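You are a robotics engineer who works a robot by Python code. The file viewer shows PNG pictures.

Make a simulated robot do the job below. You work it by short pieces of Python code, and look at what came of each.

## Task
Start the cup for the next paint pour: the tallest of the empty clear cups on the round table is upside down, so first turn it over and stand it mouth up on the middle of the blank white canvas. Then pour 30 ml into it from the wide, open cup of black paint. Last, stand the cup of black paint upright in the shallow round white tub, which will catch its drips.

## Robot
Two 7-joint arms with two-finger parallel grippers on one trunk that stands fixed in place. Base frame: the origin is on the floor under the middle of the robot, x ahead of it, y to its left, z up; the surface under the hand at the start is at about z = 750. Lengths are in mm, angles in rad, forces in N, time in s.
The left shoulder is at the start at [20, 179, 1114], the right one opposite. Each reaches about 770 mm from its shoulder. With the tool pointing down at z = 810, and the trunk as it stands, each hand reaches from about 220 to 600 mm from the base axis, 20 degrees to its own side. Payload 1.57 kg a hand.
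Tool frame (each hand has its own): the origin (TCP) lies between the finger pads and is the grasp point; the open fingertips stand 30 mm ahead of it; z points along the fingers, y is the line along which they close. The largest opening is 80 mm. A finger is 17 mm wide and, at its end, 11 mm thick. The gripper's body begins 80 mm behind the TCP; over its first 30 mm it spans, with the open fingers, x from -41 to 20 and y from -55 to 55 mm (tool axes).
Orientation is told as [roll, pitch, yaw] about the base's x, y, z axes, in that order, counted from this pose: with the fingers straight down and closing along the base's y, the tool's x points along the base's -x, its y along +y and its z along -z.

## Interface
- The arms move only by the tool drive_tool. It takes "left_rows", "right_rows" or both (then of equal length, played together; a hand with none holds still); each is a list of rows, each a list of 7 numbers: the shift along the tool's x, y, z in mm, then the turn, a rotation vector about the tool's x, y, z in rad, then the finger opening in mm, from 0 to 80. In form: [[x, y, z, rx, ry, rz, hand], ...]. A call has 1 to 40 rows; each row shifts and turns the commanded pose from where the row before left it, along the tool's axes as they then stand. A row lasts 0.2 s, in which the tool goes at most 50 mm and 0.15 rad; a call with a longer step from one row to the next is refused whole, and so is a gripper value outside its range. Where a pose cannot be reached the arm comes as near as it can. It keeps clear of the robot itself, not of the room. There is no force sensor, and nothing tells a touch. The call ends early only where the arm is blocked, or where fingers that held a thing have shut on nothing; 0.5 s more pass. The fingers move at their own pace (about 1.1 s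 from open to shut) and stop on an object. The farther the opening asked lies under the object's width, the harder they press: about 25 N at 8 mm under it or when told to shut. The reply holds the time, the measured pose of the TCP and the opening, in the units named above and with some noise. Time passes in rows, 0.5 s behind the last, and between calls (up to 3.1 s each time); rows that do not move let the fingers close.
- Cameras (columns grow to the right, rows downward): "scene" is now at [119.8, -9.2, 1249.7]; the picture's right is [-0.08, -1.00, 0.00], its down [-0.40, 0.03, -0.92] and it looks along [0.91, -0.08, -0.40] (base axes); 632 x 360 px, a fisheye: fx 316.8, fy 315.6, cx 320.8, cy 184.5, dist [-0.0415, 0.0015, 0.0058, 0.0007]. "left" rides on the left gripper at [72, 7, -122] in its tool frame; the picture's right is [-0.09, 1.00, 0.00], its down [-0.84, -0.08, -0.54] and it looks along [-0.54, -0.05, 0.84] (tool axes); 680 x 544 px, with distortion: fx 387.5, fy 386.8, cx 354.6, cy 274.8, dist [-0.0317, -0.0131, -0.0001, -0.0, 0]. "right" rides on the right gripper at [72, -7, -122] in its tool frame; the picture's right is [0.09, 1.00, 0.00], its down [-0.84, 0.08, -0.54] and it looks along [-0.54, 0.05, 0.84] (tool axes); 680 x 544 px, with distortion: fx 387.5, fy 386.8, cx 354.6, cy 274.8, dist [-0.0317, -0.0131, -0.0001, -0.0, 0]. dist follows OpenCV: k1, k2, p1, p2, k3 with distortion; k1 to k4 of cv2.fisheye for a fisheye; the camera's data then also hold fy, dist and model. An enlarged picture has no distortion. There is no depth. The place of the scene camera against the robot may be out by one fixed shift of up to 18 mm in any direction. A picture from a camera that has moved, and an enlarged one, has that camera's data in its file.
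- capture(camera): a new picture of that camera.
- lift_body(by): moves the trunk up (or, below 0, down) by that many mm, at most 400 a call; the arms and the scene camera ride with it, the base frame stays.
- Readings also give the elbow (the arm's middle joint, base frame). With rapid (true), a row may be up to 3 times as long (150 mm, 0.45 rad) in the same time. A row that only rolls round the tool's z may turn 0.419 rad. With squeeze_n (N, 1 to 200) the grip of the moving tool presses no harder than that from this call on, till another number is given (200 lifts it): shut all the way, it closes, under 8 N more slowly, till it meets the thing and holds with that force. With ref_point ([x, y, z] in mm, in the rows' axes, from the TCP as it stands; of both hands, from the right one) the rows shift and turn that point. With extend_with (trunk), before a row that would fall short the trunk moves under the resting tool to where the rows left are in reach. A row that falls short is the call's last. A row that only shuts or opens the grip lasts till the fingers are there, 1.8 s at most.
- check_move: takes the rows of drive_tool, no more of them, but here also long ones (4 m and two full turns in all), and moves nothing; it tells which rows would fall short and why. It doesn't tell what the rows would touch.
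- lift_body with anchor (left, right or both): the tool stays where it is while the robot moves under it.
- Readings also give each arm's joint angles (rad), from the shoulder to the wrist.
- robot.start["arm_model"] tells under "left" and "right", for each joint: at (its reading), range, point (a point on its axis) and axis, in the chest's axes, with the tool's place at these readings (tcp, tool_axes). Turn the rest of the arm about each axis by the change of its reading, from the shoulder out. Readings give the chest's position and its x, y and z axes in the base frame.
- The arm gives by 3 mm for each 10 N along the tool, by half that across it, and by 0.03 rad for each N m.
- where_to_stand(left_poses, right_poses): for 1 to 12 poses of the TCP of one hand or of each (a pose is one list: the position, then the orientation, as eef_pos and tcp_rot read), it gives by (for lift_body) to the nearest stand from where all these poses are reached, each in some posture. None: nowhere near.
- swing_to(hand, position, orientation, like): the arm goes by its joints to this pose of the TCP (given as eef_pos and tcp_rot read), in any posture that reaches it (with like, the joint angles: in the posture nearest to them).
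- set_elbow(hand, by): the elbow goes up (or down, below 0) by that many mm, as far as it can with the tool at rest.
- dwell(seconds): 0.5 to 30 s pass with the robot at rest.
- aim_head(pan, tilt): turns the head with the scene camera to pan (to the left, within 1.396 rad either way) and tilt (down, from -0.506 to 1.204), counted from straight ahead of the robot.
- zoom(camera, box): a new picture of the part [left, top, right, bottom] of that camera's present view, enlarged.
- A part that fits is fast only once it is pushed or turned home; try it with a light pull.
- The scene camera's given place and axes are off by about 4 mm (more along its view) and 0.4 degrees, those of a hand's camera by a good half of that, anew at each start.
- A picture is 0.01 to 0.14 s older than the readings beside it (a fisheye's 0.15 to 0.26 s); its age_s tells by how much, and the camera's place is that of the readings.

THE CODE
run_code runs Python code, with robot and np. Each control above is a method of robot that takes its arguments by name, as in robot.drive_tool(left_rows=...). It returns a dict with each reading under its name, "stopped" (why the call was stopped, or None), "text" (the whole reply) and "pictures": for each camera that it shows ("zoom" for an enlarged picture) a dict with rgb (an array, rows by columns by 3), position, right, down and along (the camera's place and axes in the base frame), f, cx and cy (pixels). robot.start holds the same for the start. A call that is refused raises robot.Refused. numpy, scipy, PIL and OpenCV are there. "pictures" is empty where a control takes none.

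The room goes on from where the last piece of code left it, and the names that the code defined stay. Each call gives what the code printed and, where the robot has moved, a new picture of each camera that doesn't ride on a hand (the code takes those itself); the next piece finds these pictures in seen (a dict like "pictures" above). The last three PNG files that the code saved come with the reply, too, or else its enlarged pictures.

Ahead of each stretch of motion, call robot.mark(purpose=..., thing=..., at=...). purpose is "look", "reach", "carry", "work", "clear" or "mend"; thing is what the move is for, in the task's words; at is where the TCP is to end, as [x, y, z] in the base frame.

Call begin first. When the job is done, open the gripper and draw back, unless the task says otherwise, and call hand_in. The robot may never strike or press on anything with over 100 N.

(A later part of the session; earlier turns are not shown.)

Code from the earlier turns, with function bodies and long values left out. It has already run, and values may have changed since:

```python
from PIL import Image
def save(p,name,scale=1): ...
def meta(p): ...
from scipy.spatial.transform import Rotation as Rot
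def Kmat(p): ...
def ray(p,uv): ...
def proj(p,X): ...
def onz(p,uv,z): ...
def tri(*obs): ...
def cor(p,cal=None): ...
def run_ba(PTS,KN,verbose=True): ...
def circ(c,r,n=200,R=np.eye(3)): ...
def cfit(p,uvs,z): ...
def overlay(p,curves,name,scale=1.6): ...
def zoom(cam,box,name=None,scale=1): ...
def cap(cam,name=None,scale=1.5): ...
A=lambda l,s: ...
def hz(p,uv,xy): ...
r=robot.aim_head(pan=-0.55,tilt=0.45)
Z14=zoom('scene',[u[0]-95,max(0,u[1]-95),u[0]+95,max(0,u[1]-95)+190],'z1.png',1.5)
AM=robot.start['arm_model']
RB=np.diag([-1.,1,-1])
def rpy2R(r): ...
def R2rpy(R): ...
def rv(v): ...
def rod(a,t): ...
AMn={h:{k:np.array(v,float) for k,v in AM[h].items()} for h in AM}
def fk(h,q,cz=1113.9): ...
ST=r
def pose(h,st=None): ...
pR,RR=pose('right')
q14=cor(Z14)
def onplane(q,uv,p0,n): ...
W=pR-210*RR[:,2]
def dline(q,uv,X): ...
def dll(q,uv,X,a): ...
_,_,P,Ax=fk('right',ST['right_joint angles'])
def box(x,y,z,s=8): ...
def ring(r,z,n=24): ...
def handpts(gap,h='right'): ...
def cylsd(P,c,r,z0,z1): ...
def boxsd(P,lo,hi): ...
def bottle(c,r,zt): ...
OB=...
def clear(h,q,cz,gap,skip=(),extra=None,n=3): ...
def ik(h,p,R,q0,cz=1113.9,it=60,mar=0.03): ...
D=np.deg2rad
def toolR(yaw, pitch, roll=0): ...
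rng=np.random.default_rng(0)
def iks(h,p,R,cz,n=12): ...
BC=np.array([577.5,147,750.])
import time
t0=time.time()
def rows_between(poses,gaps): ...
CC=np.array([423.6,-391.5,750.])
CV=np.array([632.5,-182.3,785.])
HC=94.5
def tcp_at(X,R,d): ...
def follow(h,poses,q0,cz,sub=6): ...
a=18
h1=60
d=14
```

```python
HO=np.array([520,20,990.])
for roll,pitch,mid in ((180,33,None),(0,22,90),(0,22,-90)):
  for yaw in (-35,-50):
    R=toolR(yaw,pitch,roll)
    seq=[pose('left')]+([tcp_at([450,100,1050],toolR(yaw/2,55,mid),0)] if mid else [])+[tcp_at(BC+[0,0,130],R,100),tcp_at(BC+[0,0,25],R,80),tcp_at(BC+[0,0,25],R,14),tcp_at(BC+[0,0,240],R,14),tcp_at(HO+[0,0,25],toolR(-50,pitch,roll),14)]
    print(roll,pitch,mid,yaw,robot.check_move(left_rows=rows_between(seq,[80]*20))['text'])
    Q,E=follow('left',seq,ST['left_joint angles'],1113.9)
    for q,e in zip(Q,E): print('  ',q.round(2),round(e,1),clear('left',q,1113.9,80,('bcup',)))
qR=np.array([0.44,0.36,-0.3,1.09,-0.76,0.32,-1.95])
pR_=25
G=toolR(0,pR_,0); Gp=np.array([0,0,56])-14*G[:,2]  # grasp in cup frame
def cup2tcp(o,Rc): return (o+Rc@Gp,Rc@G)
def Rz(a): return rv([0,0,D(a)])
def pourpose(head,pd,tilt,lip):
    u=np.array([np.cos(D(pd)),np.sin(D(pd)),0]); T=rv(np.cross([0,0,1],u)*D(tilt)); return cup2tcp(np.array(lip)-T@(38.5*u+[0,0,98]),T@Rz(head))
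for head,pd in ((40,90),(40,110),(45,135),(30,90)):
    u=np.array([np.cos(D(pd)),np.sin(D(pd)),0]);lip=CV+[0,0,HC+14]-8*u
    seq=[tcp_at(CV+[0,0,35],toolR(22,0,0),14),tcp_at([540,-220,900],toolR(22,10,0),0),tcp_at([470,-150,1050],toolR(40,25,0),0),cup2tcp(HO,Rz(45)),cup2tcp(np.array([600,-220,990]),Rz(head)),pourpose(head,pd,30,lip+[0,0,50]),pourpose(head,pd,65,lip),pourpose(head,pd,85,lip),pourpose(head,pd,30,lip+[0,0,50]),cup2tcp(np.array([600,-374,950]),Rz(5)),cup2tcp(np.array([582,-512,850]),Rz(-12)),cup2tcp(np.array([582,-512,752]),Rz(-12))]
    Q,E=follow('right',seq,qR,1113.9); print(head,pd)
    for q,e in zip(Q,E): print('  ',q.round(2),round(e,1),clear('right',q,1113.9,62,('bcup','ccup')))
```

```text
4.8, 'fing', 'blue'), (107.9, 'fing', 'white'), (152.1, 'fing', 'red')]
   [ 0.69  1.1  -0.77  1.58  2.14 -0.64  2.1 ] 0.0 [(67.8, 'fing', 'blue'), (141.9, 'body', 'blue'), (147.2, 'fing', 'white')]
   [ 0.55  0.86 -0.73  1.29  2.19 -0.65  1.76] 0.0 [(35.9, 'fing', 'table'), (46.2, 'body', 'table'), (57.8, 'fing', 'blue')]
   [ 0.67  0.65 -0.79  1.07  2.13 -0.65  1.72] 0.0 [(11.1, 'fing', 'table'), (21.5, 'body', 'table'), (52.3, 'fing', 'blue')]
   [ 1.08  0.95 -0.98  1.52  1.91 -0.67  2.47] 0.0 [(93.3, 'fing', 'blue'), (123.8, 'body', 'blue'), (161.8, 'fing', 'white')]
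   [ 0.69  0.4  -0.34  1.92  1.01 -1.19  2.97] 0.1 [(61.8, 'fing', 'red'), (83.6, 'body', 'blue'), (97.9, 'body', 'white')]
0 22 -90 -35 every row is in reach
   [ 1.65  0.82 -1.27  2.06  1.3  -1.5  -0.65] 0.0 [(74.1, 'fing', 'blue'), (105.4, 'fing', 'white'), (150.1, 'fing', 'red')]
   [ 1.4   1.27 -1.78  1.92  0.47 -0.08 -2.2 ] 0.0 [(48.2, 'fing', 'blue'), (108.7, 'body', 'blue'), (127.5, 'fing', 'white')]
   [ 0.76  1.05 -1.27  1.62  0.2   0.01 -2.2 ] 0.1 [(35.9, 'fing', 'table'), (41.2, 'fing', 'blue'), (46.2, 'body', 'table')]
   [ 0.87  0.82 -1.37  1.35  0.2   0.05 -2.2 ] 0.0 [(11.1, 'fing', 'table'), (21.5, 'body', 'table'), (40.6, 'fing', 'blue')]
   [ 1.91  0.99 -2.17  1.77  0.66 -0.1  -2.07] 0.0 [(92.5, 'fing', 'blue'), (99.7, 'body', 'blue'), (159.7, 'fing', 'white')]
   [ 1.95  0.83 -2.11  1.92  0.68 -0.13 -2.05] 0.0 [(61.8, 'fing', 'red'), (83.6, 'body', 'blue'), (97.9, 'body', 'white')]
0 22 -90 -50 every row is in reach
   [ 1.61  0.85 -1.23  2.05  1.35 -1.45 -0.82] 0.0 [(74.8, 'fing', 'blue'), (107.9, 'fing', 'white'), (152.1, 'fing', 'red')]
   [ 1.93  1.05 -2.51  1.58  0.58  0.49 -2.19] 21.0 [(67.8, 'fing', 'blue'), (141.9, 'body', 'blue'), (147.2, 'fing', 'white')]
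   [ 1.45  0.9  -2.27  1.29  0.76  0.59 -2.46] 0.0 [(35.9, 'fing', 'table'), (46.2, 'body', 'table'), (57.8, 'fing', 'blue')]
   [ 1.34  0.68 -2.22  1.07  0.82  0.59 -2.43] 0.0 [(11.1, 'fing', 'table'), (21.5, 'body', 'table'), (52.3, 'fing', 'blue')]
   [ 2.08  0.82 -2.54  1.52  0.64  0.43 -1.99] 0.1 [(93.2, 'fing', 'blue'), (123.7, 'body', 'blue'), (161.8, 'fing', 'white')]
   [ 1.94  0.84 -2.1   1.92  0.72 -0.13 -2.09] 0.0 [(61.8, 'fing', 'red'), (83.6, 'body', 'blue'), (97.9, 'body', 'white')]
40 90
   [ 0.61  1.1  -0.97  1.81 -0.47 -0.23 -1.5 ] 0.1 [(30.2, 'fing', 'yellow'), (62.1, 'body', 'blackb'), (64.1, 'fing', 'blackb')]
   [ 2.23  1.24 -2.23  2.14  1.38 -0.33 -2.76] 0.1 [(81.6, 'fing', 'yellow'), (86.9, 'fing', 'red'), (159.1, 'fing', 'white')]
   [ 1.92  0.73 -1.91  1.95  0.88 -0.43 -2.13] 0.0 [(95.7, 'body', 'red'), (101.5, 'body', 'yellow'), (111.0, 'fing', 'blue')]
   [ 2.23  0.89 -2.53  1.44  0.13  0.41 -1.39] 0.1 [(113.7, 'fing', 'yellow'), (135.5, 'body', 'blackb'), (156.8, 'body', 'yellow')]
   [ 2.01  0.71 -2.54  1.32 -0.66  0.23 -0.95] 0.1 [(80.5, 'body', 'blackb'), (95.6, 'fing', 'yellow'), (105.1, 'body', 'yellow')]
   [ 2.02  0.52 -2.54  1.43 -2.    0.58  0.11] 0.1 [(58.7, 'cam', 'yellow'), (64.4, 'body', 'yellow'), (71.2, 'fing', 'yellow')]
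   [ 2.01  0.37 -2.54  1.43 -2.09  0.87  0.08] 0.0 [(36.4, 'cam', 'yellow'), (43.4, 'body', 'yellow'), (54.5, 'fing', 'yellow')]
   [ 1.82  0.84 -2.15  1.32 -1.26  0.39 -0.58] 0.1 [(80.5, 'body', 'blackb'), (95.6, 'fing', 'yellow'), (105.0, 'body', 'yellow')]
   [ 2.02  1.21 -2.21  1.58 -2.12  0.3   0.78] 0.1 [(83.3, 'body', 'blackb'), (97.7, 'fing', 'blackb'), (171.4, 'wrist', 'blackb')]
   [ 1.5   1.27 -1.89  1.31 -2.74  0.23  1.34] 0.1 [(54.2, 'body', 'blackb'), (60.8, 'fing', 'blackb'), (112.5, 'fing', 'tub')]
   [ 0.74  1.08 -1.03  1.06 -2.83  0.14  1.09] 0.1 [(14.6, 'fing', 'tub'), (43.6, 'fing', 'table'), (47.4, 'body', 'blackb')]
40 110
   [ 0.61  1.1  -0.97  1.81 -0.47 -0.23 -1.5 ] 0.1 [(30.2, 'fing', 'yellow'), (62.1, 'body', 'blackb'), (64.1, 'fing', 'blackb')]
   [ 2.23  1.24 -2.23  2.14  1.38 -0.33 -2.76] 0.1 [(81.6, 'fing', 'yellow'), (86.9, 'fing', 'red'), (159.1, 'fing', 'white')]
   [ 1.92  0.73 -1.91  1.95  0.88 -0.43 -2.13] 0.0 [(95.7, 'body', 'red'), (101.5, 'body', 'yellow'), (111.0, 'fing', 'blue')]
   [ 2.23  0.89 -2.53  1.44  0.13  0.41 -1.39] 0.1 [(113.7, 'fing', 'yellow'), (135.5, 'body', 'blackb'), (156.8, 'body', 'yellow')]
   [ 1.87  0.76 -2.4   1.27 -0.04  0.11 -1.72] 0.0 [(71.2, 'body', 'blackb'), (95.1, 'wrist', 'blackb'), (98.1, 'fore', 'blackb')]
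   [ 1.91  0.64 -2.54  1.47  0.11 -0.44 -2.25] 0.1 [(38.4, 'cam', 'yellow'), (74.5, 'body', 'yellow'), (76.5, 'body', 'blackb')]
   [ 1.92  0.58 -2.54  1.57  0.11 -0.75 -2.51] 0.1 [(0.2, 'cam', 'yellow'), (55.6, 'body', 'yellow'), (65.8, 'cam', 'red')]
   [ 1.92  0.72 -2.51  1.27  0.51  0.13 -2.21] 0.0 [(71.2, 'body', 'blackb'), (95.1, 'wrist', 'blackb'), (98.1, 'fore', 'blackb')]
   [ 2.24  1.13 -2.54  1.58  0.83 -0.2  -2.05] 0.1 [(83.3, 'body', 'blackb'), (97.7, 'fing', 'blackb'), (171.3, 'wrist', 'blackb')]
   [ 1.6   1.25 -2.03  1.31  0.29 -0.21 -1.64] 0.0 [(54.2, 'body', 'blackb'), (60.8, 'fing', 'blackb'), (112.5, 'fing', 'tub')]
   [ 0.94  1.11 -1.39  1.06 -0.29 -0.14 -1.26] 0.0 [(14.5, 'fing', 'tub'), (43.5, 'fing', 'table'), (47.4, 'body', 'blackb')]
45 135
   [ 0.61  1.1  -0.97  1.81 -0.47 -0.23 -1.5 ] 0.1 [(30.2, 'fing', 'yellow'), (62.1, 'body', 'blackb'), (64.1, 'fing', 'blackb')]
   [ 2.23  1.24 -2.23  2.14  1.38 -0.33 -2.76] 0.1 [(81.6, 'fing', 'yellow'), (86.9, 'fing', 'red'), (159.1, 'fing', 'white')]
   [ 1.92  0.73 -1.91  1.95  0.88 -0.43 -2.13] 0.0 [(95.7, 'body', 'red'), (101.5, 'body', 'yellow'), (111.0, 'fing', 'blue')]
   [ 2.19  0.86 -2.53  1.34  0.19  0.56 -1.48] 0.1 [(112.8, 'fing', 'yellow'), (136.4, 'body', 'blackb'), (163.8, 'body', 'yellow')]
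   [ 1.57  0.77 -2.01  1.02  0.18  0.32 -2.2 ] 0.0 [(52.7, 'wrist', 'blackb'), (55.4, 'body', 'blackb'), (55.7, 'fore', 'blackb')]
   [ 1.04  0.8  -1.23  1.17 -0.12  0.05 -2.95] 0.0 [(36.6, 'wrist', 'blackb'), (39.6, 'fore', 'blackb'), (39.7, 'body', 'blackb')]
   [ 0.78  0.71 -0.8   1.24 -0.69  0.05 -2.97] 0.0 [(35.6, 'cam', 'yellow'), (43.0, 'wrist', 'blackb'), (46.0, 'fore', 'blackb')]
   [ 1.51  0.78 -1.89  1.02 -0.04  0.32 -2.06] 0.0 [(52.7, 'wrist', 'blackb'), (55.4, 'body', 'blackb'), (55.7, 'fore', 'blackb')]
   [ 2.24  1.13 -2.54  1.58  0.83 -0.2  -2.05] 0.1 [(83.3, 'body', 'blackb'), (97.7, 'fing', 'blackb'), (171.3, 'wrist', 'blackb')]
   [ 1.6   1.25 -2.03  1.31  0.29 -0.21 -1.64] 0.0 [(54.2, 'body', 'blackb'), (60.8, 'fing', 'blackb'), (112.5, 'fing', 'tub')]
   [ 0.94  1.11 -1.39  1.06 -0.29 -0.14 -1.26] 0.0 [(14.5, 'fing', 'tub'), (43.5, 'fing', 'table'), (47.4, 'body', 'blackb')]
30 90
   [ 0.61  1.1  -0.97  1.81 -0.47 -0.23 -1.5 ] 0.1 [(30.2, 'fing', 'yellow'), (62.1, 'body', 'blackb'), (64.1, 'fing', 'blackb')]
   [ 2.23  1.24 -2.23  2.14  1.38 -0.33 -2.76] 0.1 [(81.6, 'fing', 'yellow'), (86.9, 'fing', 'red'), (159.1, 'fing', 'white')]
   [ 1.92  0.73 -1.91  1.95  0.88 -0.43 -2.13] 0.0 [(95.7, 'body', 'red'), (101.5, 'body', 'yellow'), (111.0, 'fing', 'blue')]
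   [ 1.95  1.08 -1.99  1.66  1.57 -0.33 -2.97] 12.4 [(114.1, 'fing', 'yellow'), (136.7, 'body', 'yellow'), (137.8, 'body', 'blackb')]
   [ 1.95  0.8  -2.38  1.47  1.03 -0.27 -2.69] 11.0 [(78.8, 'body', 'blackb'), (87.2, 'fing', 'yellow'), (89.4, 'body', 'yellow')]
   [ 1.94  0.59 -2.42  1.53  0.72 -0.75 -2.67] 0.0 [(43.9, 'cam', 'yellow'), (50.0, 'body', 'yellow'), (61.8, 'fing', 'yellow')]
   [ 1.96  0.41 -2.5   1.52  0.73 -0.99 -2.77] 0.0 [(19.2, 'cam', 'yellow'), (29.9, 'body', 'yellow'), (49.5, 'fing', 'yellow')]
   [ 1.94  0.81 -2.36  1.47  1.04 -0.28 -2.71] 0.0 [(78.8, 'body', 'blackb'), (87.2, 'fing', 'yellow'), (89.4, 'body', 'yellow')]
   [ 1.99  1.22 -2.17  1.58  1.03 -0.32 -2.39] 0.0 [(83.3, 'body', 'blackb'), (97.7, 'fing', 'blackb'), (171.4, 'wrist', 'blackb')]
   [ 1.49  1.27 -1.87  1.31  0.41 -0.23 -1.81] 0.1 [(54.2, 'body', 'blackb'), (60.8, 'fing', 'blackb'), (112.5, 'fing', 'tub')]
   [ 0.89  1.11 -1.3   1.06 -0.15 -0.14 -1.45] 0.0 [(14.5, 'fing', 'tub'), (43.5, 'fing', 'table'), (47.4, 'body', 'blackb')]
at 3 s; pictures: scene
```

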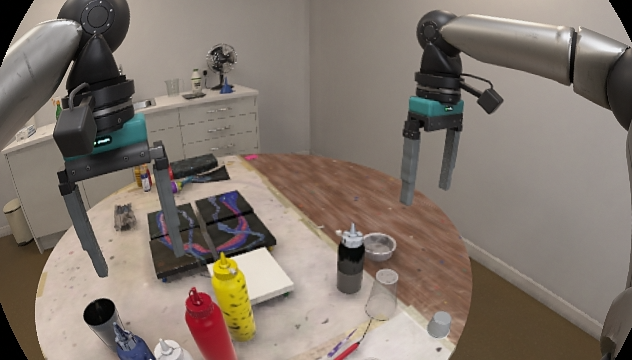

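```python
from scipy.interpolate import PchipInterpolator, CubicSpline
from scipy.spatial.transform import RotationSpline
CMD={'left':pose('left'),'right':pose('right')}; GAP={'left':80.,'right':80.}
def path(start,wps,v=170,w=0.6,n=None,ramp=3):
    P=[start]+list(wps); L=[0]
    for a,b in zip(P[:-1],P[1:]): L.append(L[-1]+max(np.linalg.norm(b[0]-a[0])/v,np.linalg.norm(Rot.from_matrix(a[1].T@b[1]).as_rotvec())/w,1e-3))
    fp=PchipInterpolator(L,np.array([p[0] for p in P])); fr=RotationSpline(L,Rot.from_matrix([p[1] for p in P]))
    s=np.linspace(0,L[-1],400); pp=fp(s); rr=fr(s)
    ds=np.maximum(np.linalg.norm(np.diff(pp,axis=0),axis=1)/v,(rr[:-1].inv()*rr[1:]).magnitude()/w)+1e-9; T=np.r_[0,np.cumsum(ds)]
    n=n or max(2,int(np.ceil(T[-1]/0.2+ramp-1)))
    k=np.arange(n); sp=np.minimum(1,np.minimum((k+1)/ramp,(n-k)/ramp)); u=np.cumsum(sp)/sp.sum()
    si=np.interp(u*T[-1],T,s); return [(fp(x),fr(x).as_matrix()) for x in si]
def czz(): return ST['chest position'][2]
def vet(h,poses,gap=80,skip=(),extra=None):
    Q,E=follow(h,[CMD[h]]+poses,ST[h+'_joint angles'],czz()); best={}
    for i,q in enumerate(Q):
        for c,k,o in clear(h,q,czz(),gap,skip,extra,6):
            if c<best.get((k,o),(1e9,))[0]: best[(k,o)]=(c,i)
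    rows=rows_between([CMD[h]]+poses,[GAP[h]]*99); a=np.array(rows)
    print(h,len(poses),'rows; max step',np.linalg.norm(a[:,:3],axis=1).max().round(1),np.linalg.norm(a[:,3:6],axis=1).max().round(3),'ikerr',round(max(E),1),'q',Q[-1].round(2),sorted([(v,k) for k,v in best.items()])[:5])
    print('  ',robot.check_move(**{h+'_rows':rows[:40]})['text'])
def report():
    for h in ('left','right'):
        p,R=pose(h); print(h,p,'err',(p-CMD[h][0]).round(1),Rot.from_matrix(R@CMD[h][1].T).as_rotvec().round(4),'gap',ST[h+'_finger_gap'],'q',ST[h+'_joint angles'],'elbow',ST[h+'_elbow'])
    print('t',ST['time_s'],'chest',ST['chest position'],'stopped',ST['stopped'])
def go(left=None,right=None,lg=None,rg=None,quiet=False,**kw):
    global ST
    args={};new={}
    for h,ps,g in (('left',left,lg),('right',right,rg)):
        if ps is None: continue
        g=GAP[h] if g is None else g; gs=list(g) if np.ndim(g) else [g]*len(ps)
        args[h+'_rows']=rows_between([CMD[h]]+ps,gs); new[h]=(ps[-1],float(gs[-1]))
    ST=robot.drive_tool(**args,**kw)
    for h,(p,g) in new.items(): CMD[h]=p;GAP[h]=g
    if not quiet: report()
    if ST['stopped']: print(ST['text'])
    return ST
for yaw in (-35,-50):
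    R=toolR(yaw,34,180)
    seq=[pose('left'),tcp_at(BC+[0,0,130],R,100),tcp_at(BC+[0,0,25],R,80),tcp_at(BC+[0,0,25],R,14),tcp_at(BC+[0,0,240],R,14),tcp_at(HO+[0,0,25],toolR(-50,34,180),14)]
    print(yaw,robot.check_move(left_rows=rows_between(seq,[80]*20))['text'])
    Q,E=follow('left',seq,ST['left_joint angles'],1113.9)
    for q,e in zip(Q,E): print('  ',q.round(2),round(e,1),clear('left',q,1113.9,80,('bcup',),n=2))
head,pd=42,90;lip=CV+[0,-8,HC+14]
for sg in (1,-1):
    seq=[pose('right'),tcp_at(CC+[-15,0,160],toolR(-12,a,180),d),tcp_at(CC+[0,0,h1],toolR(-12,a,180),d),tcp_at(CC+[0,0,h1+70],toolR(-12,a,180),d),
     tcp_at([430,-360,920],toolR(-5,a,sg*120),d),tcp_at([450,-320,930],toolR(5,15,sg*60),d),tcp_at([500,-265,920],toolR(15,10,0),d),tcp_at(CV+[0,0,90],toolR(22,0,0),d),tcp_at(CV+[0,0,HC-h1],toolR(22,0,0),d),
     tcp_at([540,-220,900],toolR(22,10,0),0),tcp_at([470,-150,1050],toolR(40,25,0),0),cup2tcp(HO,Rz(45)),cup2tcp(np.array([600,-220,990]),Rz(head)),pourpose(head,pd,30,lip+[0,0,50]),pourpose(head,pd,65,lip),pourpose(head,pd,85,lip),pourpose(head,pd,30,lip+[0,0,50]),cup2tcp(np.array([600,-374,950]),Rz(5)),cup2tcp(np.array([582,-512,850]),Rz(-12)),cup2tcp(np.array([582,-512,752]),Rz(-12))]
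    print(sg,robot.check_move(right_rows=rows_between(seq,[80]*40))['text'])
```

```text
-35 every row is in reach
   [ 1.05  1.19 -1.15  1.91  1.28 -0.6   0.11] 0.0 [(49.3, 'fing', 'blue'), (112.5, 'body', 'blue')]
   [ 0.88  1.04 -1.25  1.68  1.14 -0.35  0.06] 0.0 [(40.6, 'fing', 'blue'), (45.9, 'fing', 'table')]
   [ 0.92  0.82 -1.31  1.4   1.24 -0.31 -0.08] 0.1 [(9.0, 'fing', 'table'), (27.4, 'cam', 'table')]
   [ 1.27  0.95 -1.15  1.7   1.32 -0.79  0.12] 0.0 [(96.0, 'fing', 'blue'), (121.6, 'body', 'blue')]
   [ 1.33  0.79 -1.17  1.85  1.32 -0.87  0.18] 0.0 [(60.5, 'fing', 'red'), (103.6, 'fing', 'yellow')]
-50 every row is in reach
   [ 0.95  1.09 -0.93  1.61  1.84 -0.8  -0.66] 0.0 [(67.4, 'fing', 'blue'), (142.1, 'body', 'blue')]
   [ 0.77  0.93 -0.95  1.39  1.88 -0.66 -0.93] 0.0 [(45.9, 'fing', 'table'), (56.8, 'fing', 'blue')]
   [ 0.82  0.71 -0.99  1.16  1.84 -0.64 -1.01] 0.0 [(9.0, 'fing', 'table'), (27.4, 'cam', 'table')]
   [ 1.22  0.89 -1.02  1.48  1.71 -0.91 -0.47] 0.0 [(95.5, 'fing', 'blue'), (136.9, 'body', 'blue')]
   [ 1.31  0.78 -1.13  1.85  1.31 -0.89  0.17] 0.0 [(60.5, 'fing', 'red'), (103.6, 'fing', 'yellow')]
1 every row is in reach
-1 every row is in reach
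at 3 s; pictures: scene
```

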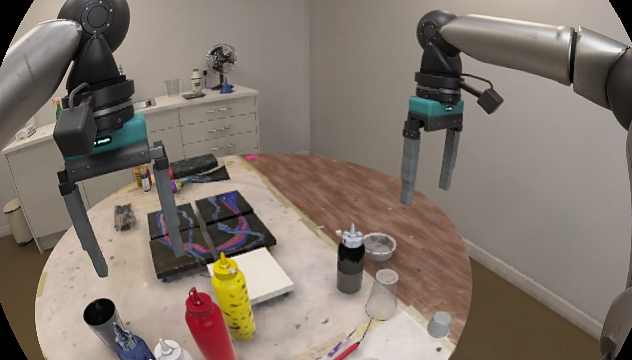

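```python
RG=toolR(-12,18,180); RL=toolR(-50,34,180)
pr=path(CMD['right'],[tcp_at(CC+[-10,2,125],RG,14)],ramp=3)
pl=path(CMD['left'],[tcp_at([470,130,1040],toolR(-25,62,180),0),tcp_at(BC+[0,0,120],RL,100)])
n=max(len(pr),len(pl))
pr=path(CMD['right'],[tcp_at(CC+[-10,2,125],RG,14)],n=n)
pl=path(CMD['left'],[tcp_at([470,130,1040],toolR(-25,62,180),0),tcp_at(BC+[0,0,120],RL,100)],n=n)
vet('right',pr);vet('left',pl)
```

```text
right 13 rows; max step 17.3 0.116 ikerr 0.1 q [-0.4   0.49  0.42  2.22  0.33 -0.7   0.3 ] [((19.7, 12), ('fing', 'ccup')), ((51.7, 12), ('fing', 'blackb')), ((67.2, 12), ('cam', 'sm1')), ((78.4, 12), ('cam', 'table')), ((83.6, 12), ('cam', 'sm2'))]
   every row is in reach
left 13 rows; max step 31.2 0.119 ikerr 0.1 q [ 0.97  1.1  -0.99  1.6   1.87 -0.76 -0.69] [((58.3, 8), ('fing', 'blue')), ((64.9, 12), ('fing', 'bcup')), ((106.9, 1), ('fing', 'red')), ((107.4, 4), ('fing', 'white')), ((137.2, 12), ('body', 'blue'))]
   every row is in reach
at 3 s; pictures: scene
```

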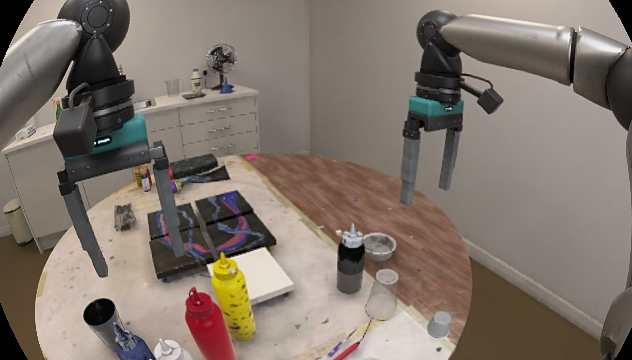

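```python
def mark(pu,th,p): robot.mark(purpose=pu,thing=th,at=[round(float(v),1) for v in p])
mark('reach','the tallest empty clear cup',pr[-1][0])
go(left=pl,right=pr)
ST=robot.aim_head(pan=-0.55,tilt=0.70)
S3=cap('scene')
def zat(cam,X,half,name=None,scale=1.5):
    p=cap(cam);u=proj(cor(p),X);H,W=p['rgb'].shape[:2]
    x=int(np.clip(u[0],half,W-half));y=int(np.clip(u[1],half,H-half))
    return zoom(cam,[x-half,y-half,x+half,y+half],name,scale)
Z16=zat('scene',[340,-375,840],85,'z1.png')
L1=cap('left','z2.png');R2=cap('right','z3.png')
```

```text
left [524.6 210.2 927.3] err [ 0.4 -0.3  1.4] [-0.006 -0.004 -0.001] gap 80.0 q [1.098, 1.127, -1.168, 1.593, 1.965, -0.7, -0.733] elbow [157.5, 430.0, 1054.7]
right [ 398.4 -386.9  880. ] err [-2.2 -0.2  0.7] [ 0.001 -0.001 -0.008] gap 80.1 q [-0.393, 0.456, 0.438, 2.225, 0.347, -0.709, 0.257] elbow [-56.7, -315.3, 867.4]
t 5.7 chest [-0.4, 0.1, 1113.9] stopped None
at 7 s; pictures: scene, z1.png, z2.png, z3.png
```

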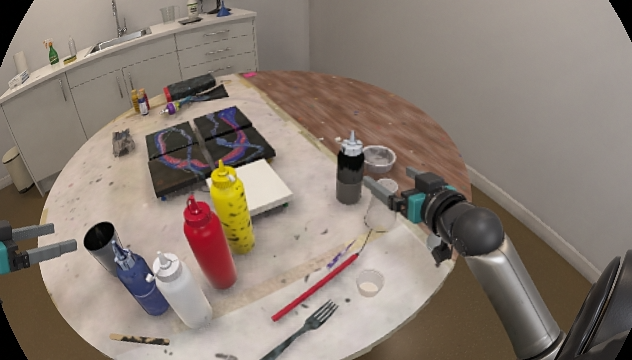

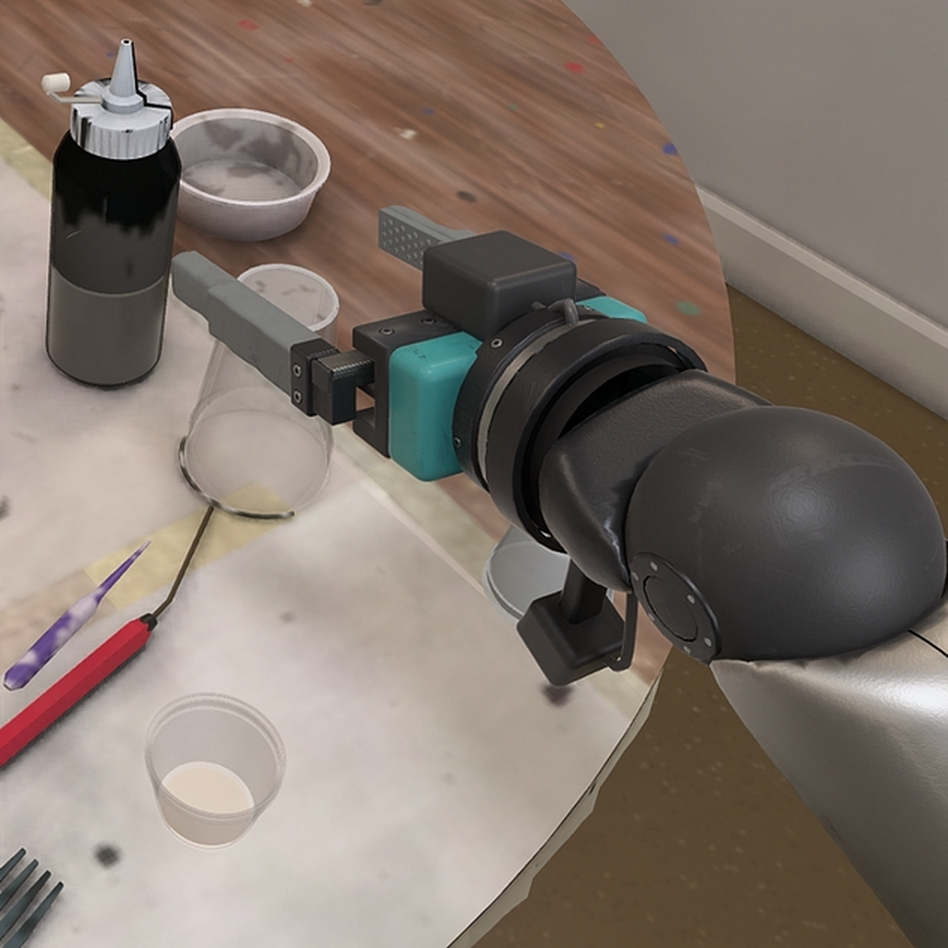

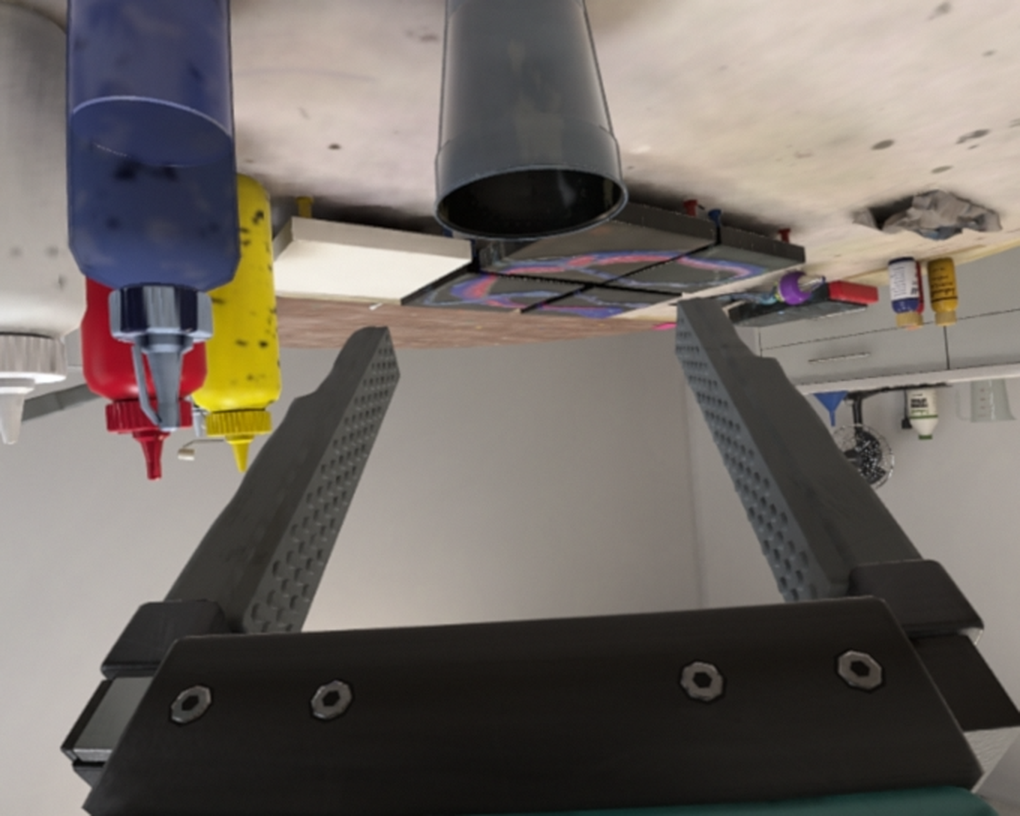

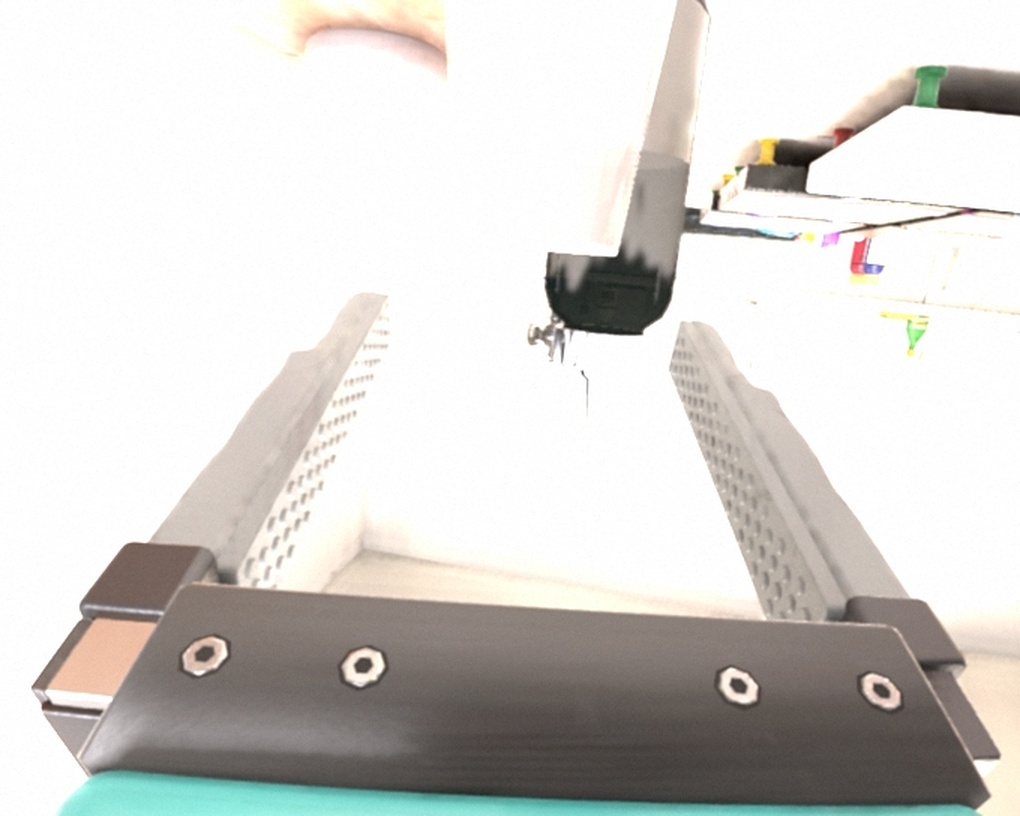

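```python
cc=[circ(CC,32.4),circ(CC+[0,0,15],31.5),circ(CC+[0,0,55],26.5),circ(CC+[0,0,HC],21.7)]
overlay(R2,cc+[np.array([[557,-258,785],[708,-257.5,785]])],'z1.png')
Z17=zat('scene',CC+[-40,0,90],45)
p,R=pose('right')
overlay(Z17,cc+[np.array([[-41,17,-80],[-41,-17,-80],[-41,17,-115],[-41,-17,-115],[8.5,-40,30],[-8.5,-40,30],[97,7,-136]])@R.T+p],'z2.png')
overlay(L1,[circ(BC+[0,0,98],38.6),circ(BC+[0,0,80],36),circ(BC+[0,0,26],27.9),np.array([[557,-106.5,785],[708,-257.5,785],[708,-106.5,785],[514,-118,953],[458,-55.6,949],[456.2,81,926]])],'z3.png')
```

```text
at 7 s; pictures: z1.png, z2.png, z3.png
```

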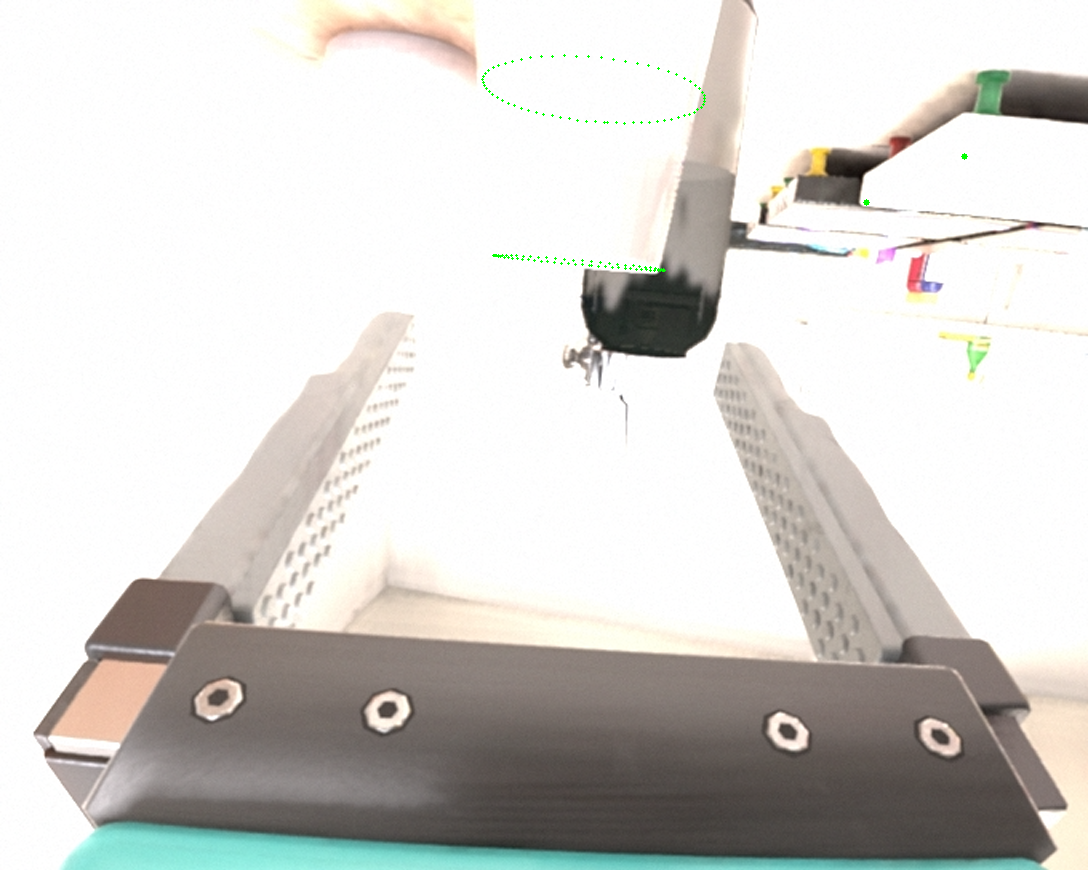

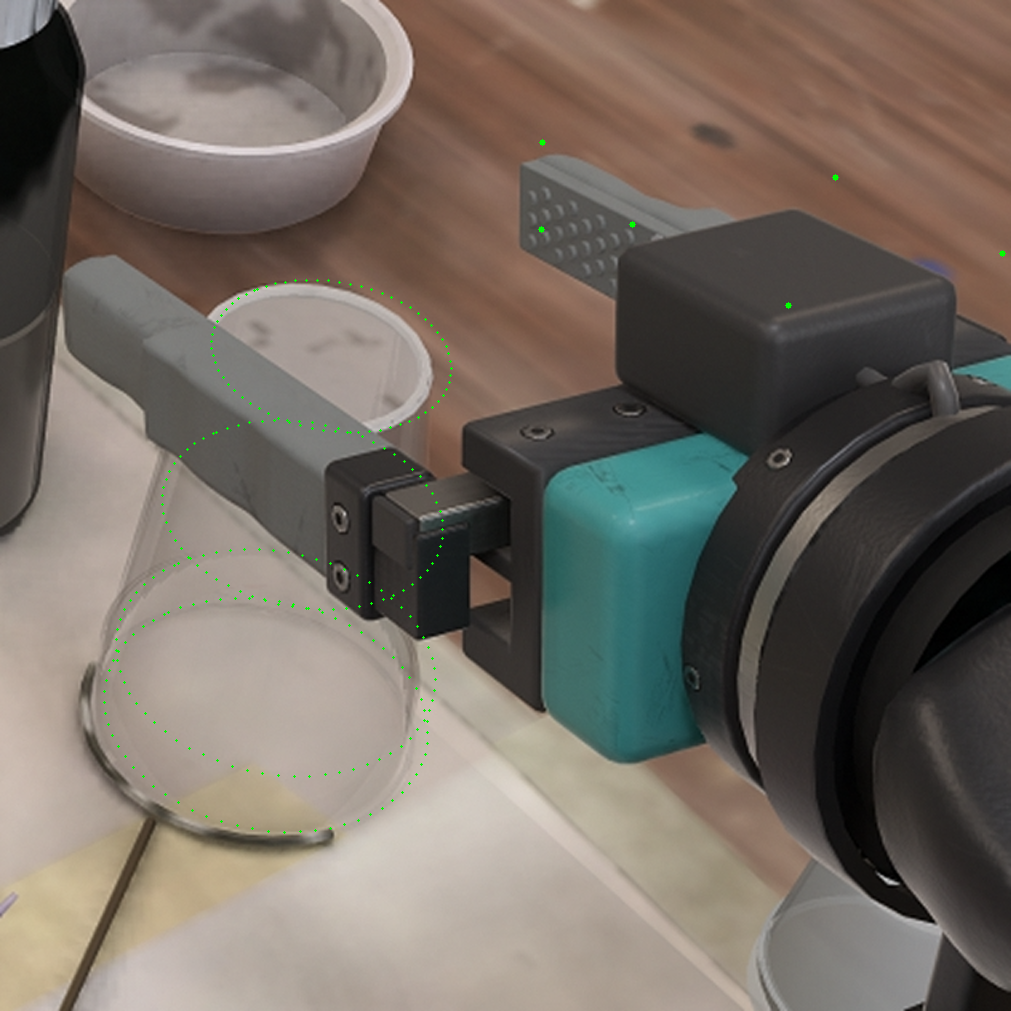

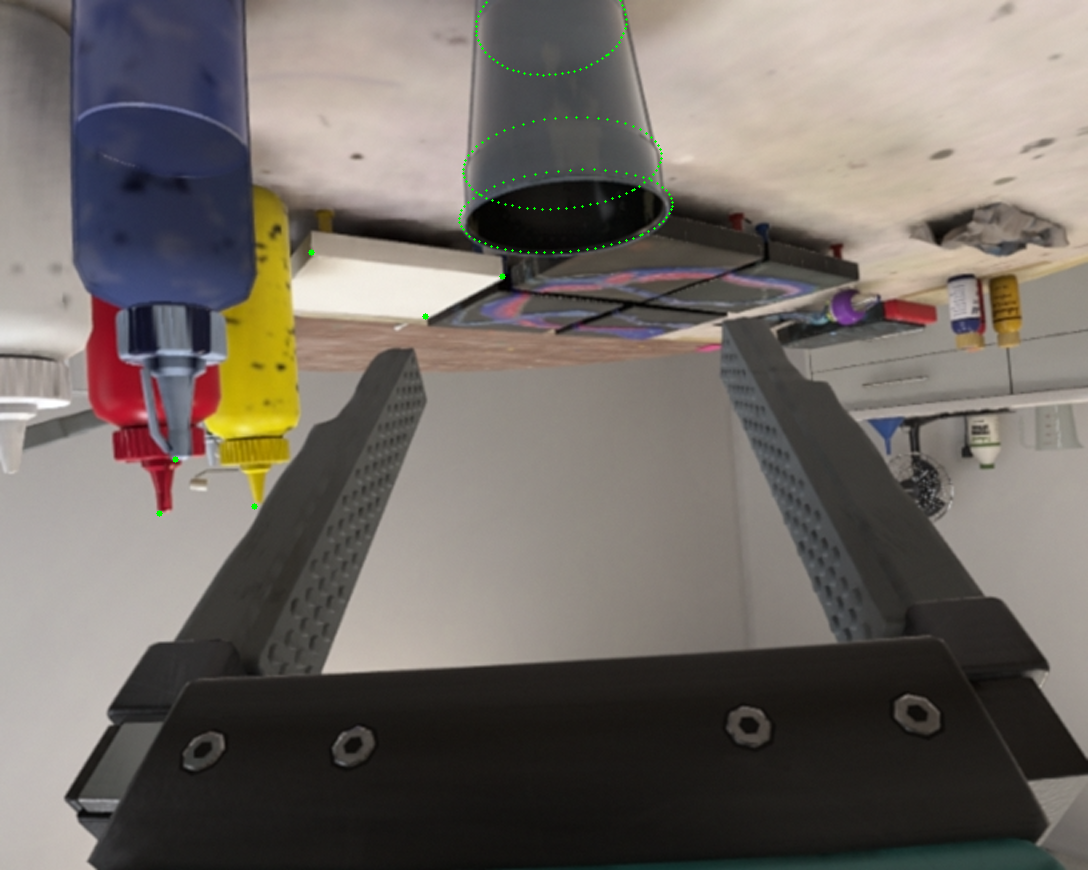

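```python
CC=np.array([424,-392.4,750.])
RG=toolR(-12,20,180)
g=tcp_at(CC+[1,0,52],RG,14)
pr=path(CMD['right'],[g],v=75,ramp=3)
vet('right',pr,70,('ccup',))
mark('reach','the tallest empty clear cup',g[0])
go(right=pr,rg=np.linspace(80,68,len(pr)))
R3=cap('right');overlay(R3,[circ(CC,32.4),circ(CC+[0,0,15],31.5),circ(CC+[0,0,55],26.5),circ(CC+[0,0,HC],21.7)],'z1.png')
Z18=zat('scene',CC+[-60,0,40],55,'z2.png')
```

```text
right 7 rows; max step 14.7 0.007 ikerr 0.1 q [-0.36  0.42  0.33  1.99  0.31 -0.52  0.2 ] [((11.5, 6), ('cam', 'table')), ((25.5, 6), ('body', 'sm1')), ((31.7, 6), ('fing', 'sm1')), ((37.0, 6), ('fing', 'tools')), ((38.5, 6), ('fing', 'table'))]
   every row is in reach
left [524.3 210.2 926.9] err [ 0.1 -0.3  1. ] [-0.003 -0.001 -0.002] gap 80.0 q [1.098, 1.127, -1.169, 1.597, 1.96, -0.698, -0.728] elbow [157.5, 430.0, 1054.7]
right [ 411.2 -390.   806.2] err [-0.9 -0.3 -0.6] [ 0.002 -0.007 -0.007] gap 69.6 q [-0.361, 0.41, 0.339, 1.998, 0.305, -0.518, 0.202] elbow [-47.4, -304.9, 853.4]
t 8.6 chest [-0.4, 0.1, 1113.9] stopped None
at 9 s; pictures: scene, z1.png, z2.png
```

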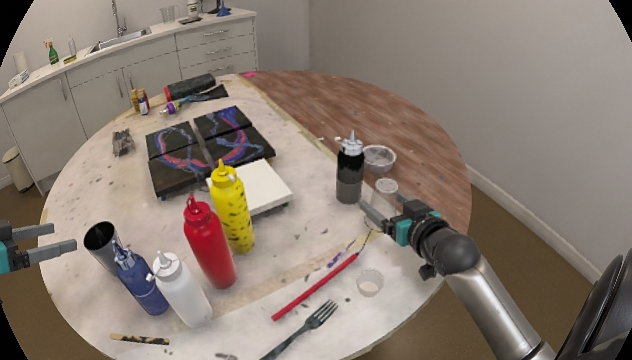

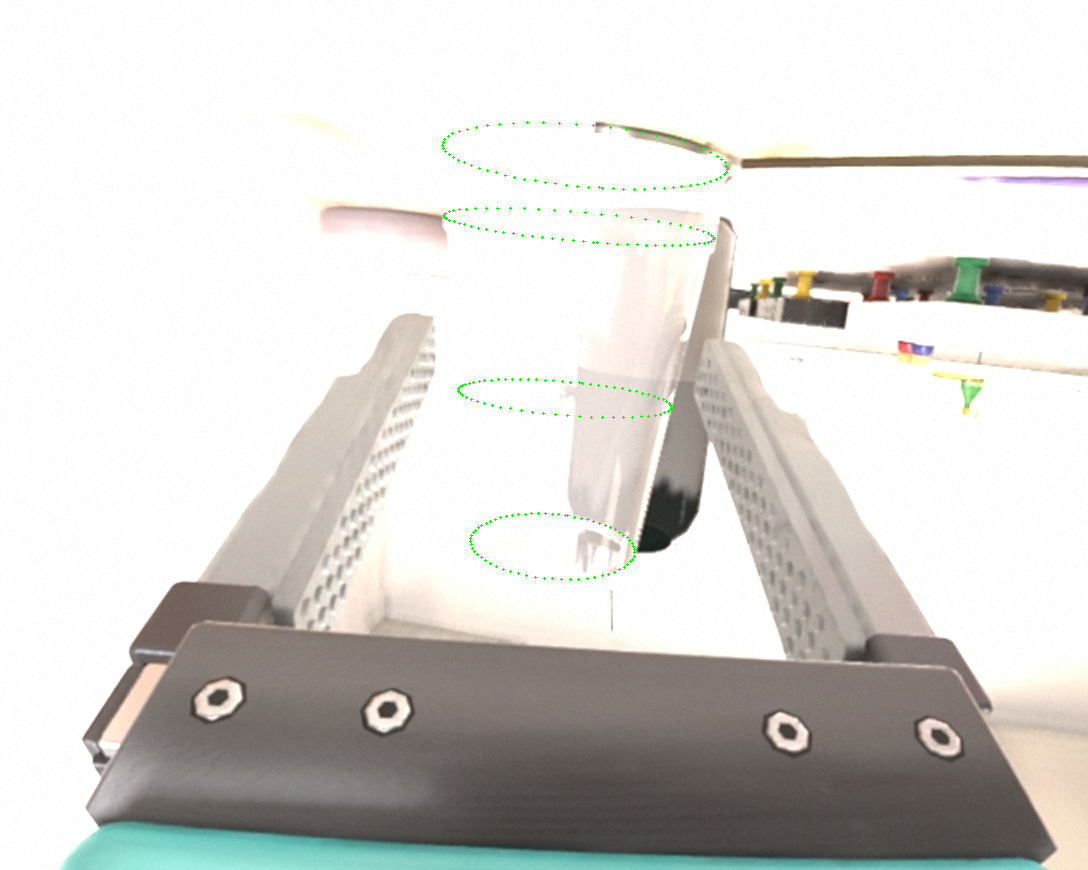

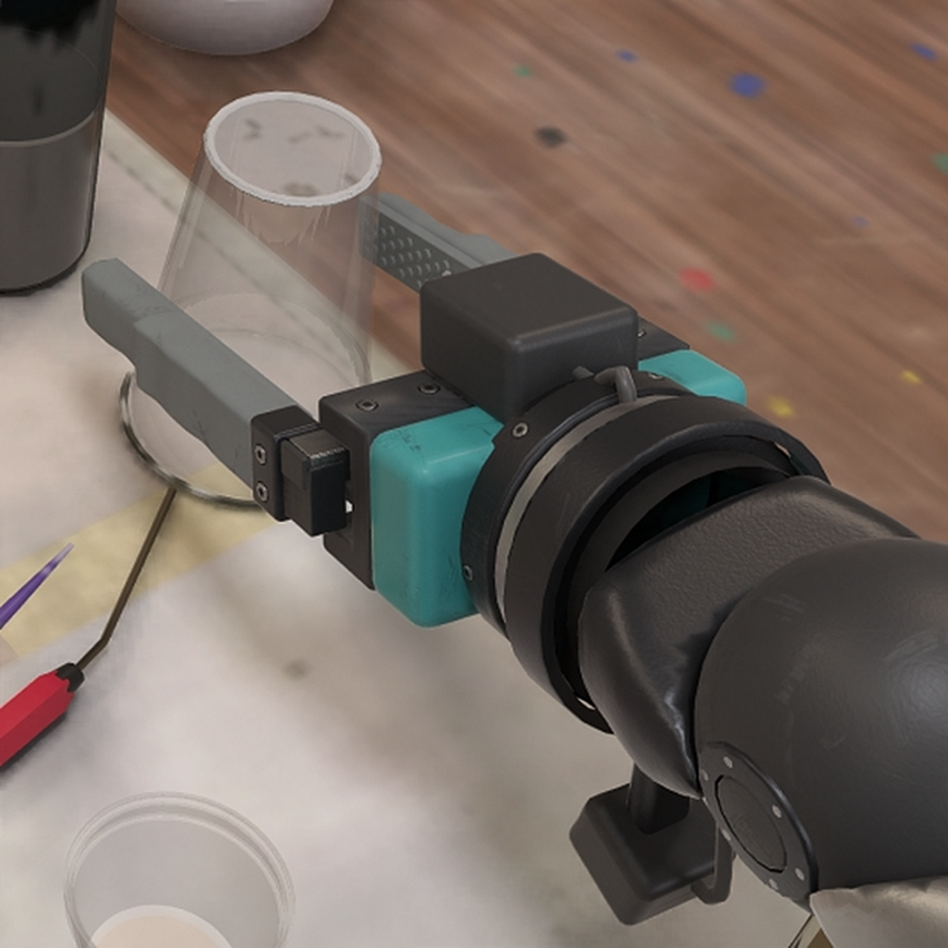

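```python
go(right=[CMD['right']],rg=0,squeeze_n=5)
pg,Rg=pose('right')
# cup frame (origin: base centre, z: toward the mouth) in the tool frame
Rcup0=rv([np.pi,0,0]); CT=(Rg.T@(CC+[0,0,HC]-pg),Rg.T@Rcup0); print(CT)
def ccurves(o,Rc): return [circ(o+Rc[:,2]*h,r,R=Rc) for h,r in ((0,21.7),(39.5,26.5),(79.5,31.5),(HC,32.4))]
def heldc():
    p,R=pose('right'); return p+R@CT[0],R@CT[1]
R4=cap('right');overlay(R4,ccurves(*heldc()),'z1.png')
HELD=np.vstack(ccurves(*CT))[::8]
w=[tcp_at(CC+[3,-2,52+25],RG,14),tcp_at(CC+[3,3,135],toolR(-11,20,185),14),tcp_at([430,-365,925],toolR(-5,18,240),14),tcp_at([445,-320,935],toolR(5,14,300),14),tcp_at([505,-255,925],toolR(17,8,350),14),tcp_at([600,-196,895],toolR(22,3,0),14),tcp_at(CV+[13,5,68],toolR(22,1,0),14)]
pr=path(CMD['right'],w,v=130,w=0.62)
vet('right',pr,56,('ccup',('held','table'),('held','tools')),HELD)
```

```text
left [524.3 210.2 926.9] err [ 0.1 -0.3  1. ] [-0.003 -0.001 -0.002] gap 80.0 q [1.098, 1.127, -1.169, 1.597, 1.96, -0.698, -0.728] elbow [157.5, 430.0, 1054.7]
right [ 411.2 -390.   806.2] err [-0.9 -0.3 -0.6] [ 0.003 -0.005 -0.006] gap 53.3 q [-0.361, 0.412, 0.339, 1.998, 0.307, -0.522, 0.202] elbow [-47.4, -304.9, 853.4]
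t 10.2 chest [-0.4, 0.1, 1113.9] stopped None
(array([-40.444,   0.537,  -0.693]), array([[-0.329, -0.076,  0.941],
       [ 0.214, -0.977, -0.004],
       [ 0.92 ,  0.2  ,  0.338]]))
right 35 rows; max step 25.9 0.124 ikerr 0.0 q [ 0.62 -0.23  0.76  1.17  1.01 -0.94  1.54] [((20.0, 0), ('cam', 'table')), ((20.1, 34), ('held', 'canvas')), ((24.9, 7), ('held', 'blackb')), ((28.6, 34), ('body', 'canvas')), ((30.4, 33), ('body', 'yellow'))]
   every row is in reach
at 10 s; pictures: scene, z1.png
```

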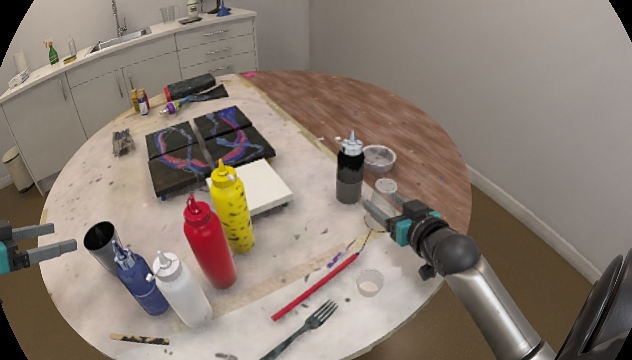

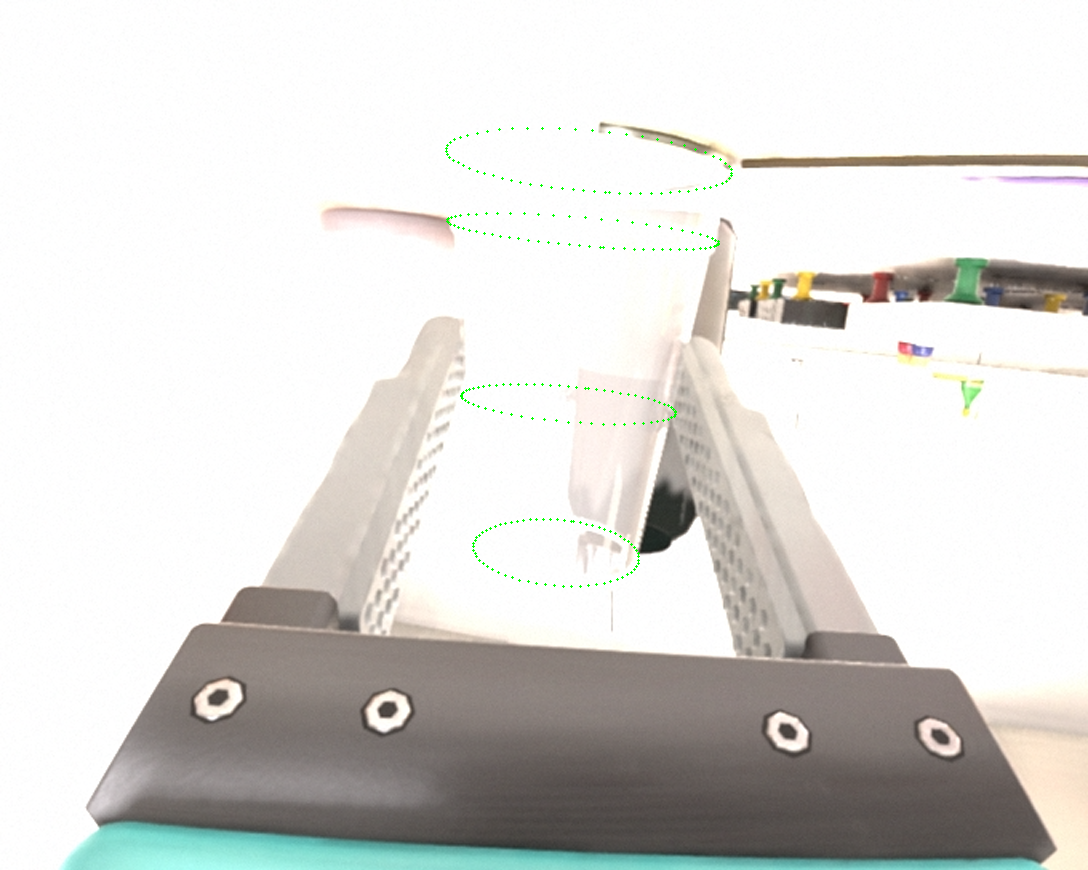

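```python
mark('carry','the tallest empty clear cup',pr[-1][0])
go(right=pr)
Z19=zat('scene',CV+[-30,0,50],42); overlay(Z19,ccurves(*heldc()),'z1.png')
ZL4=zat('left',CV+[-10,0,55],70); overlay(ZL4,ccurves(*heldc()),'z2.png'); Image.open('z2.png').rotate(180).save('z2.png')
Z20=zat('scene',[380,-330,760],70,'z3.png')
```

```text
left [524.4 210.3 926.9] err [ 0.2 -0.2  1. ] [-0.003 -0.001 -0.002] gap 80.0 q [1.098, 1.127, -1.169, 1.597, 1.96, -0.7, -0.728] elbow [157.5, 430.0, 1054.7]
right [ 633.8 -184.2  854. ] err [ 1.3 -1.7  0.8] [ 0.001  0.002 -0.005] gap 53.1 q [0.548, -0.147, 0.574, 1.185, 1.126, -0.84, 1.621] elbow [192.4, -153.7, 877.4]
t 17.7 chest [-0.3, 0.1, 1113.8] stopped None
at 18 s; pictures: scene, z1.png, z2.png, z3.png
```

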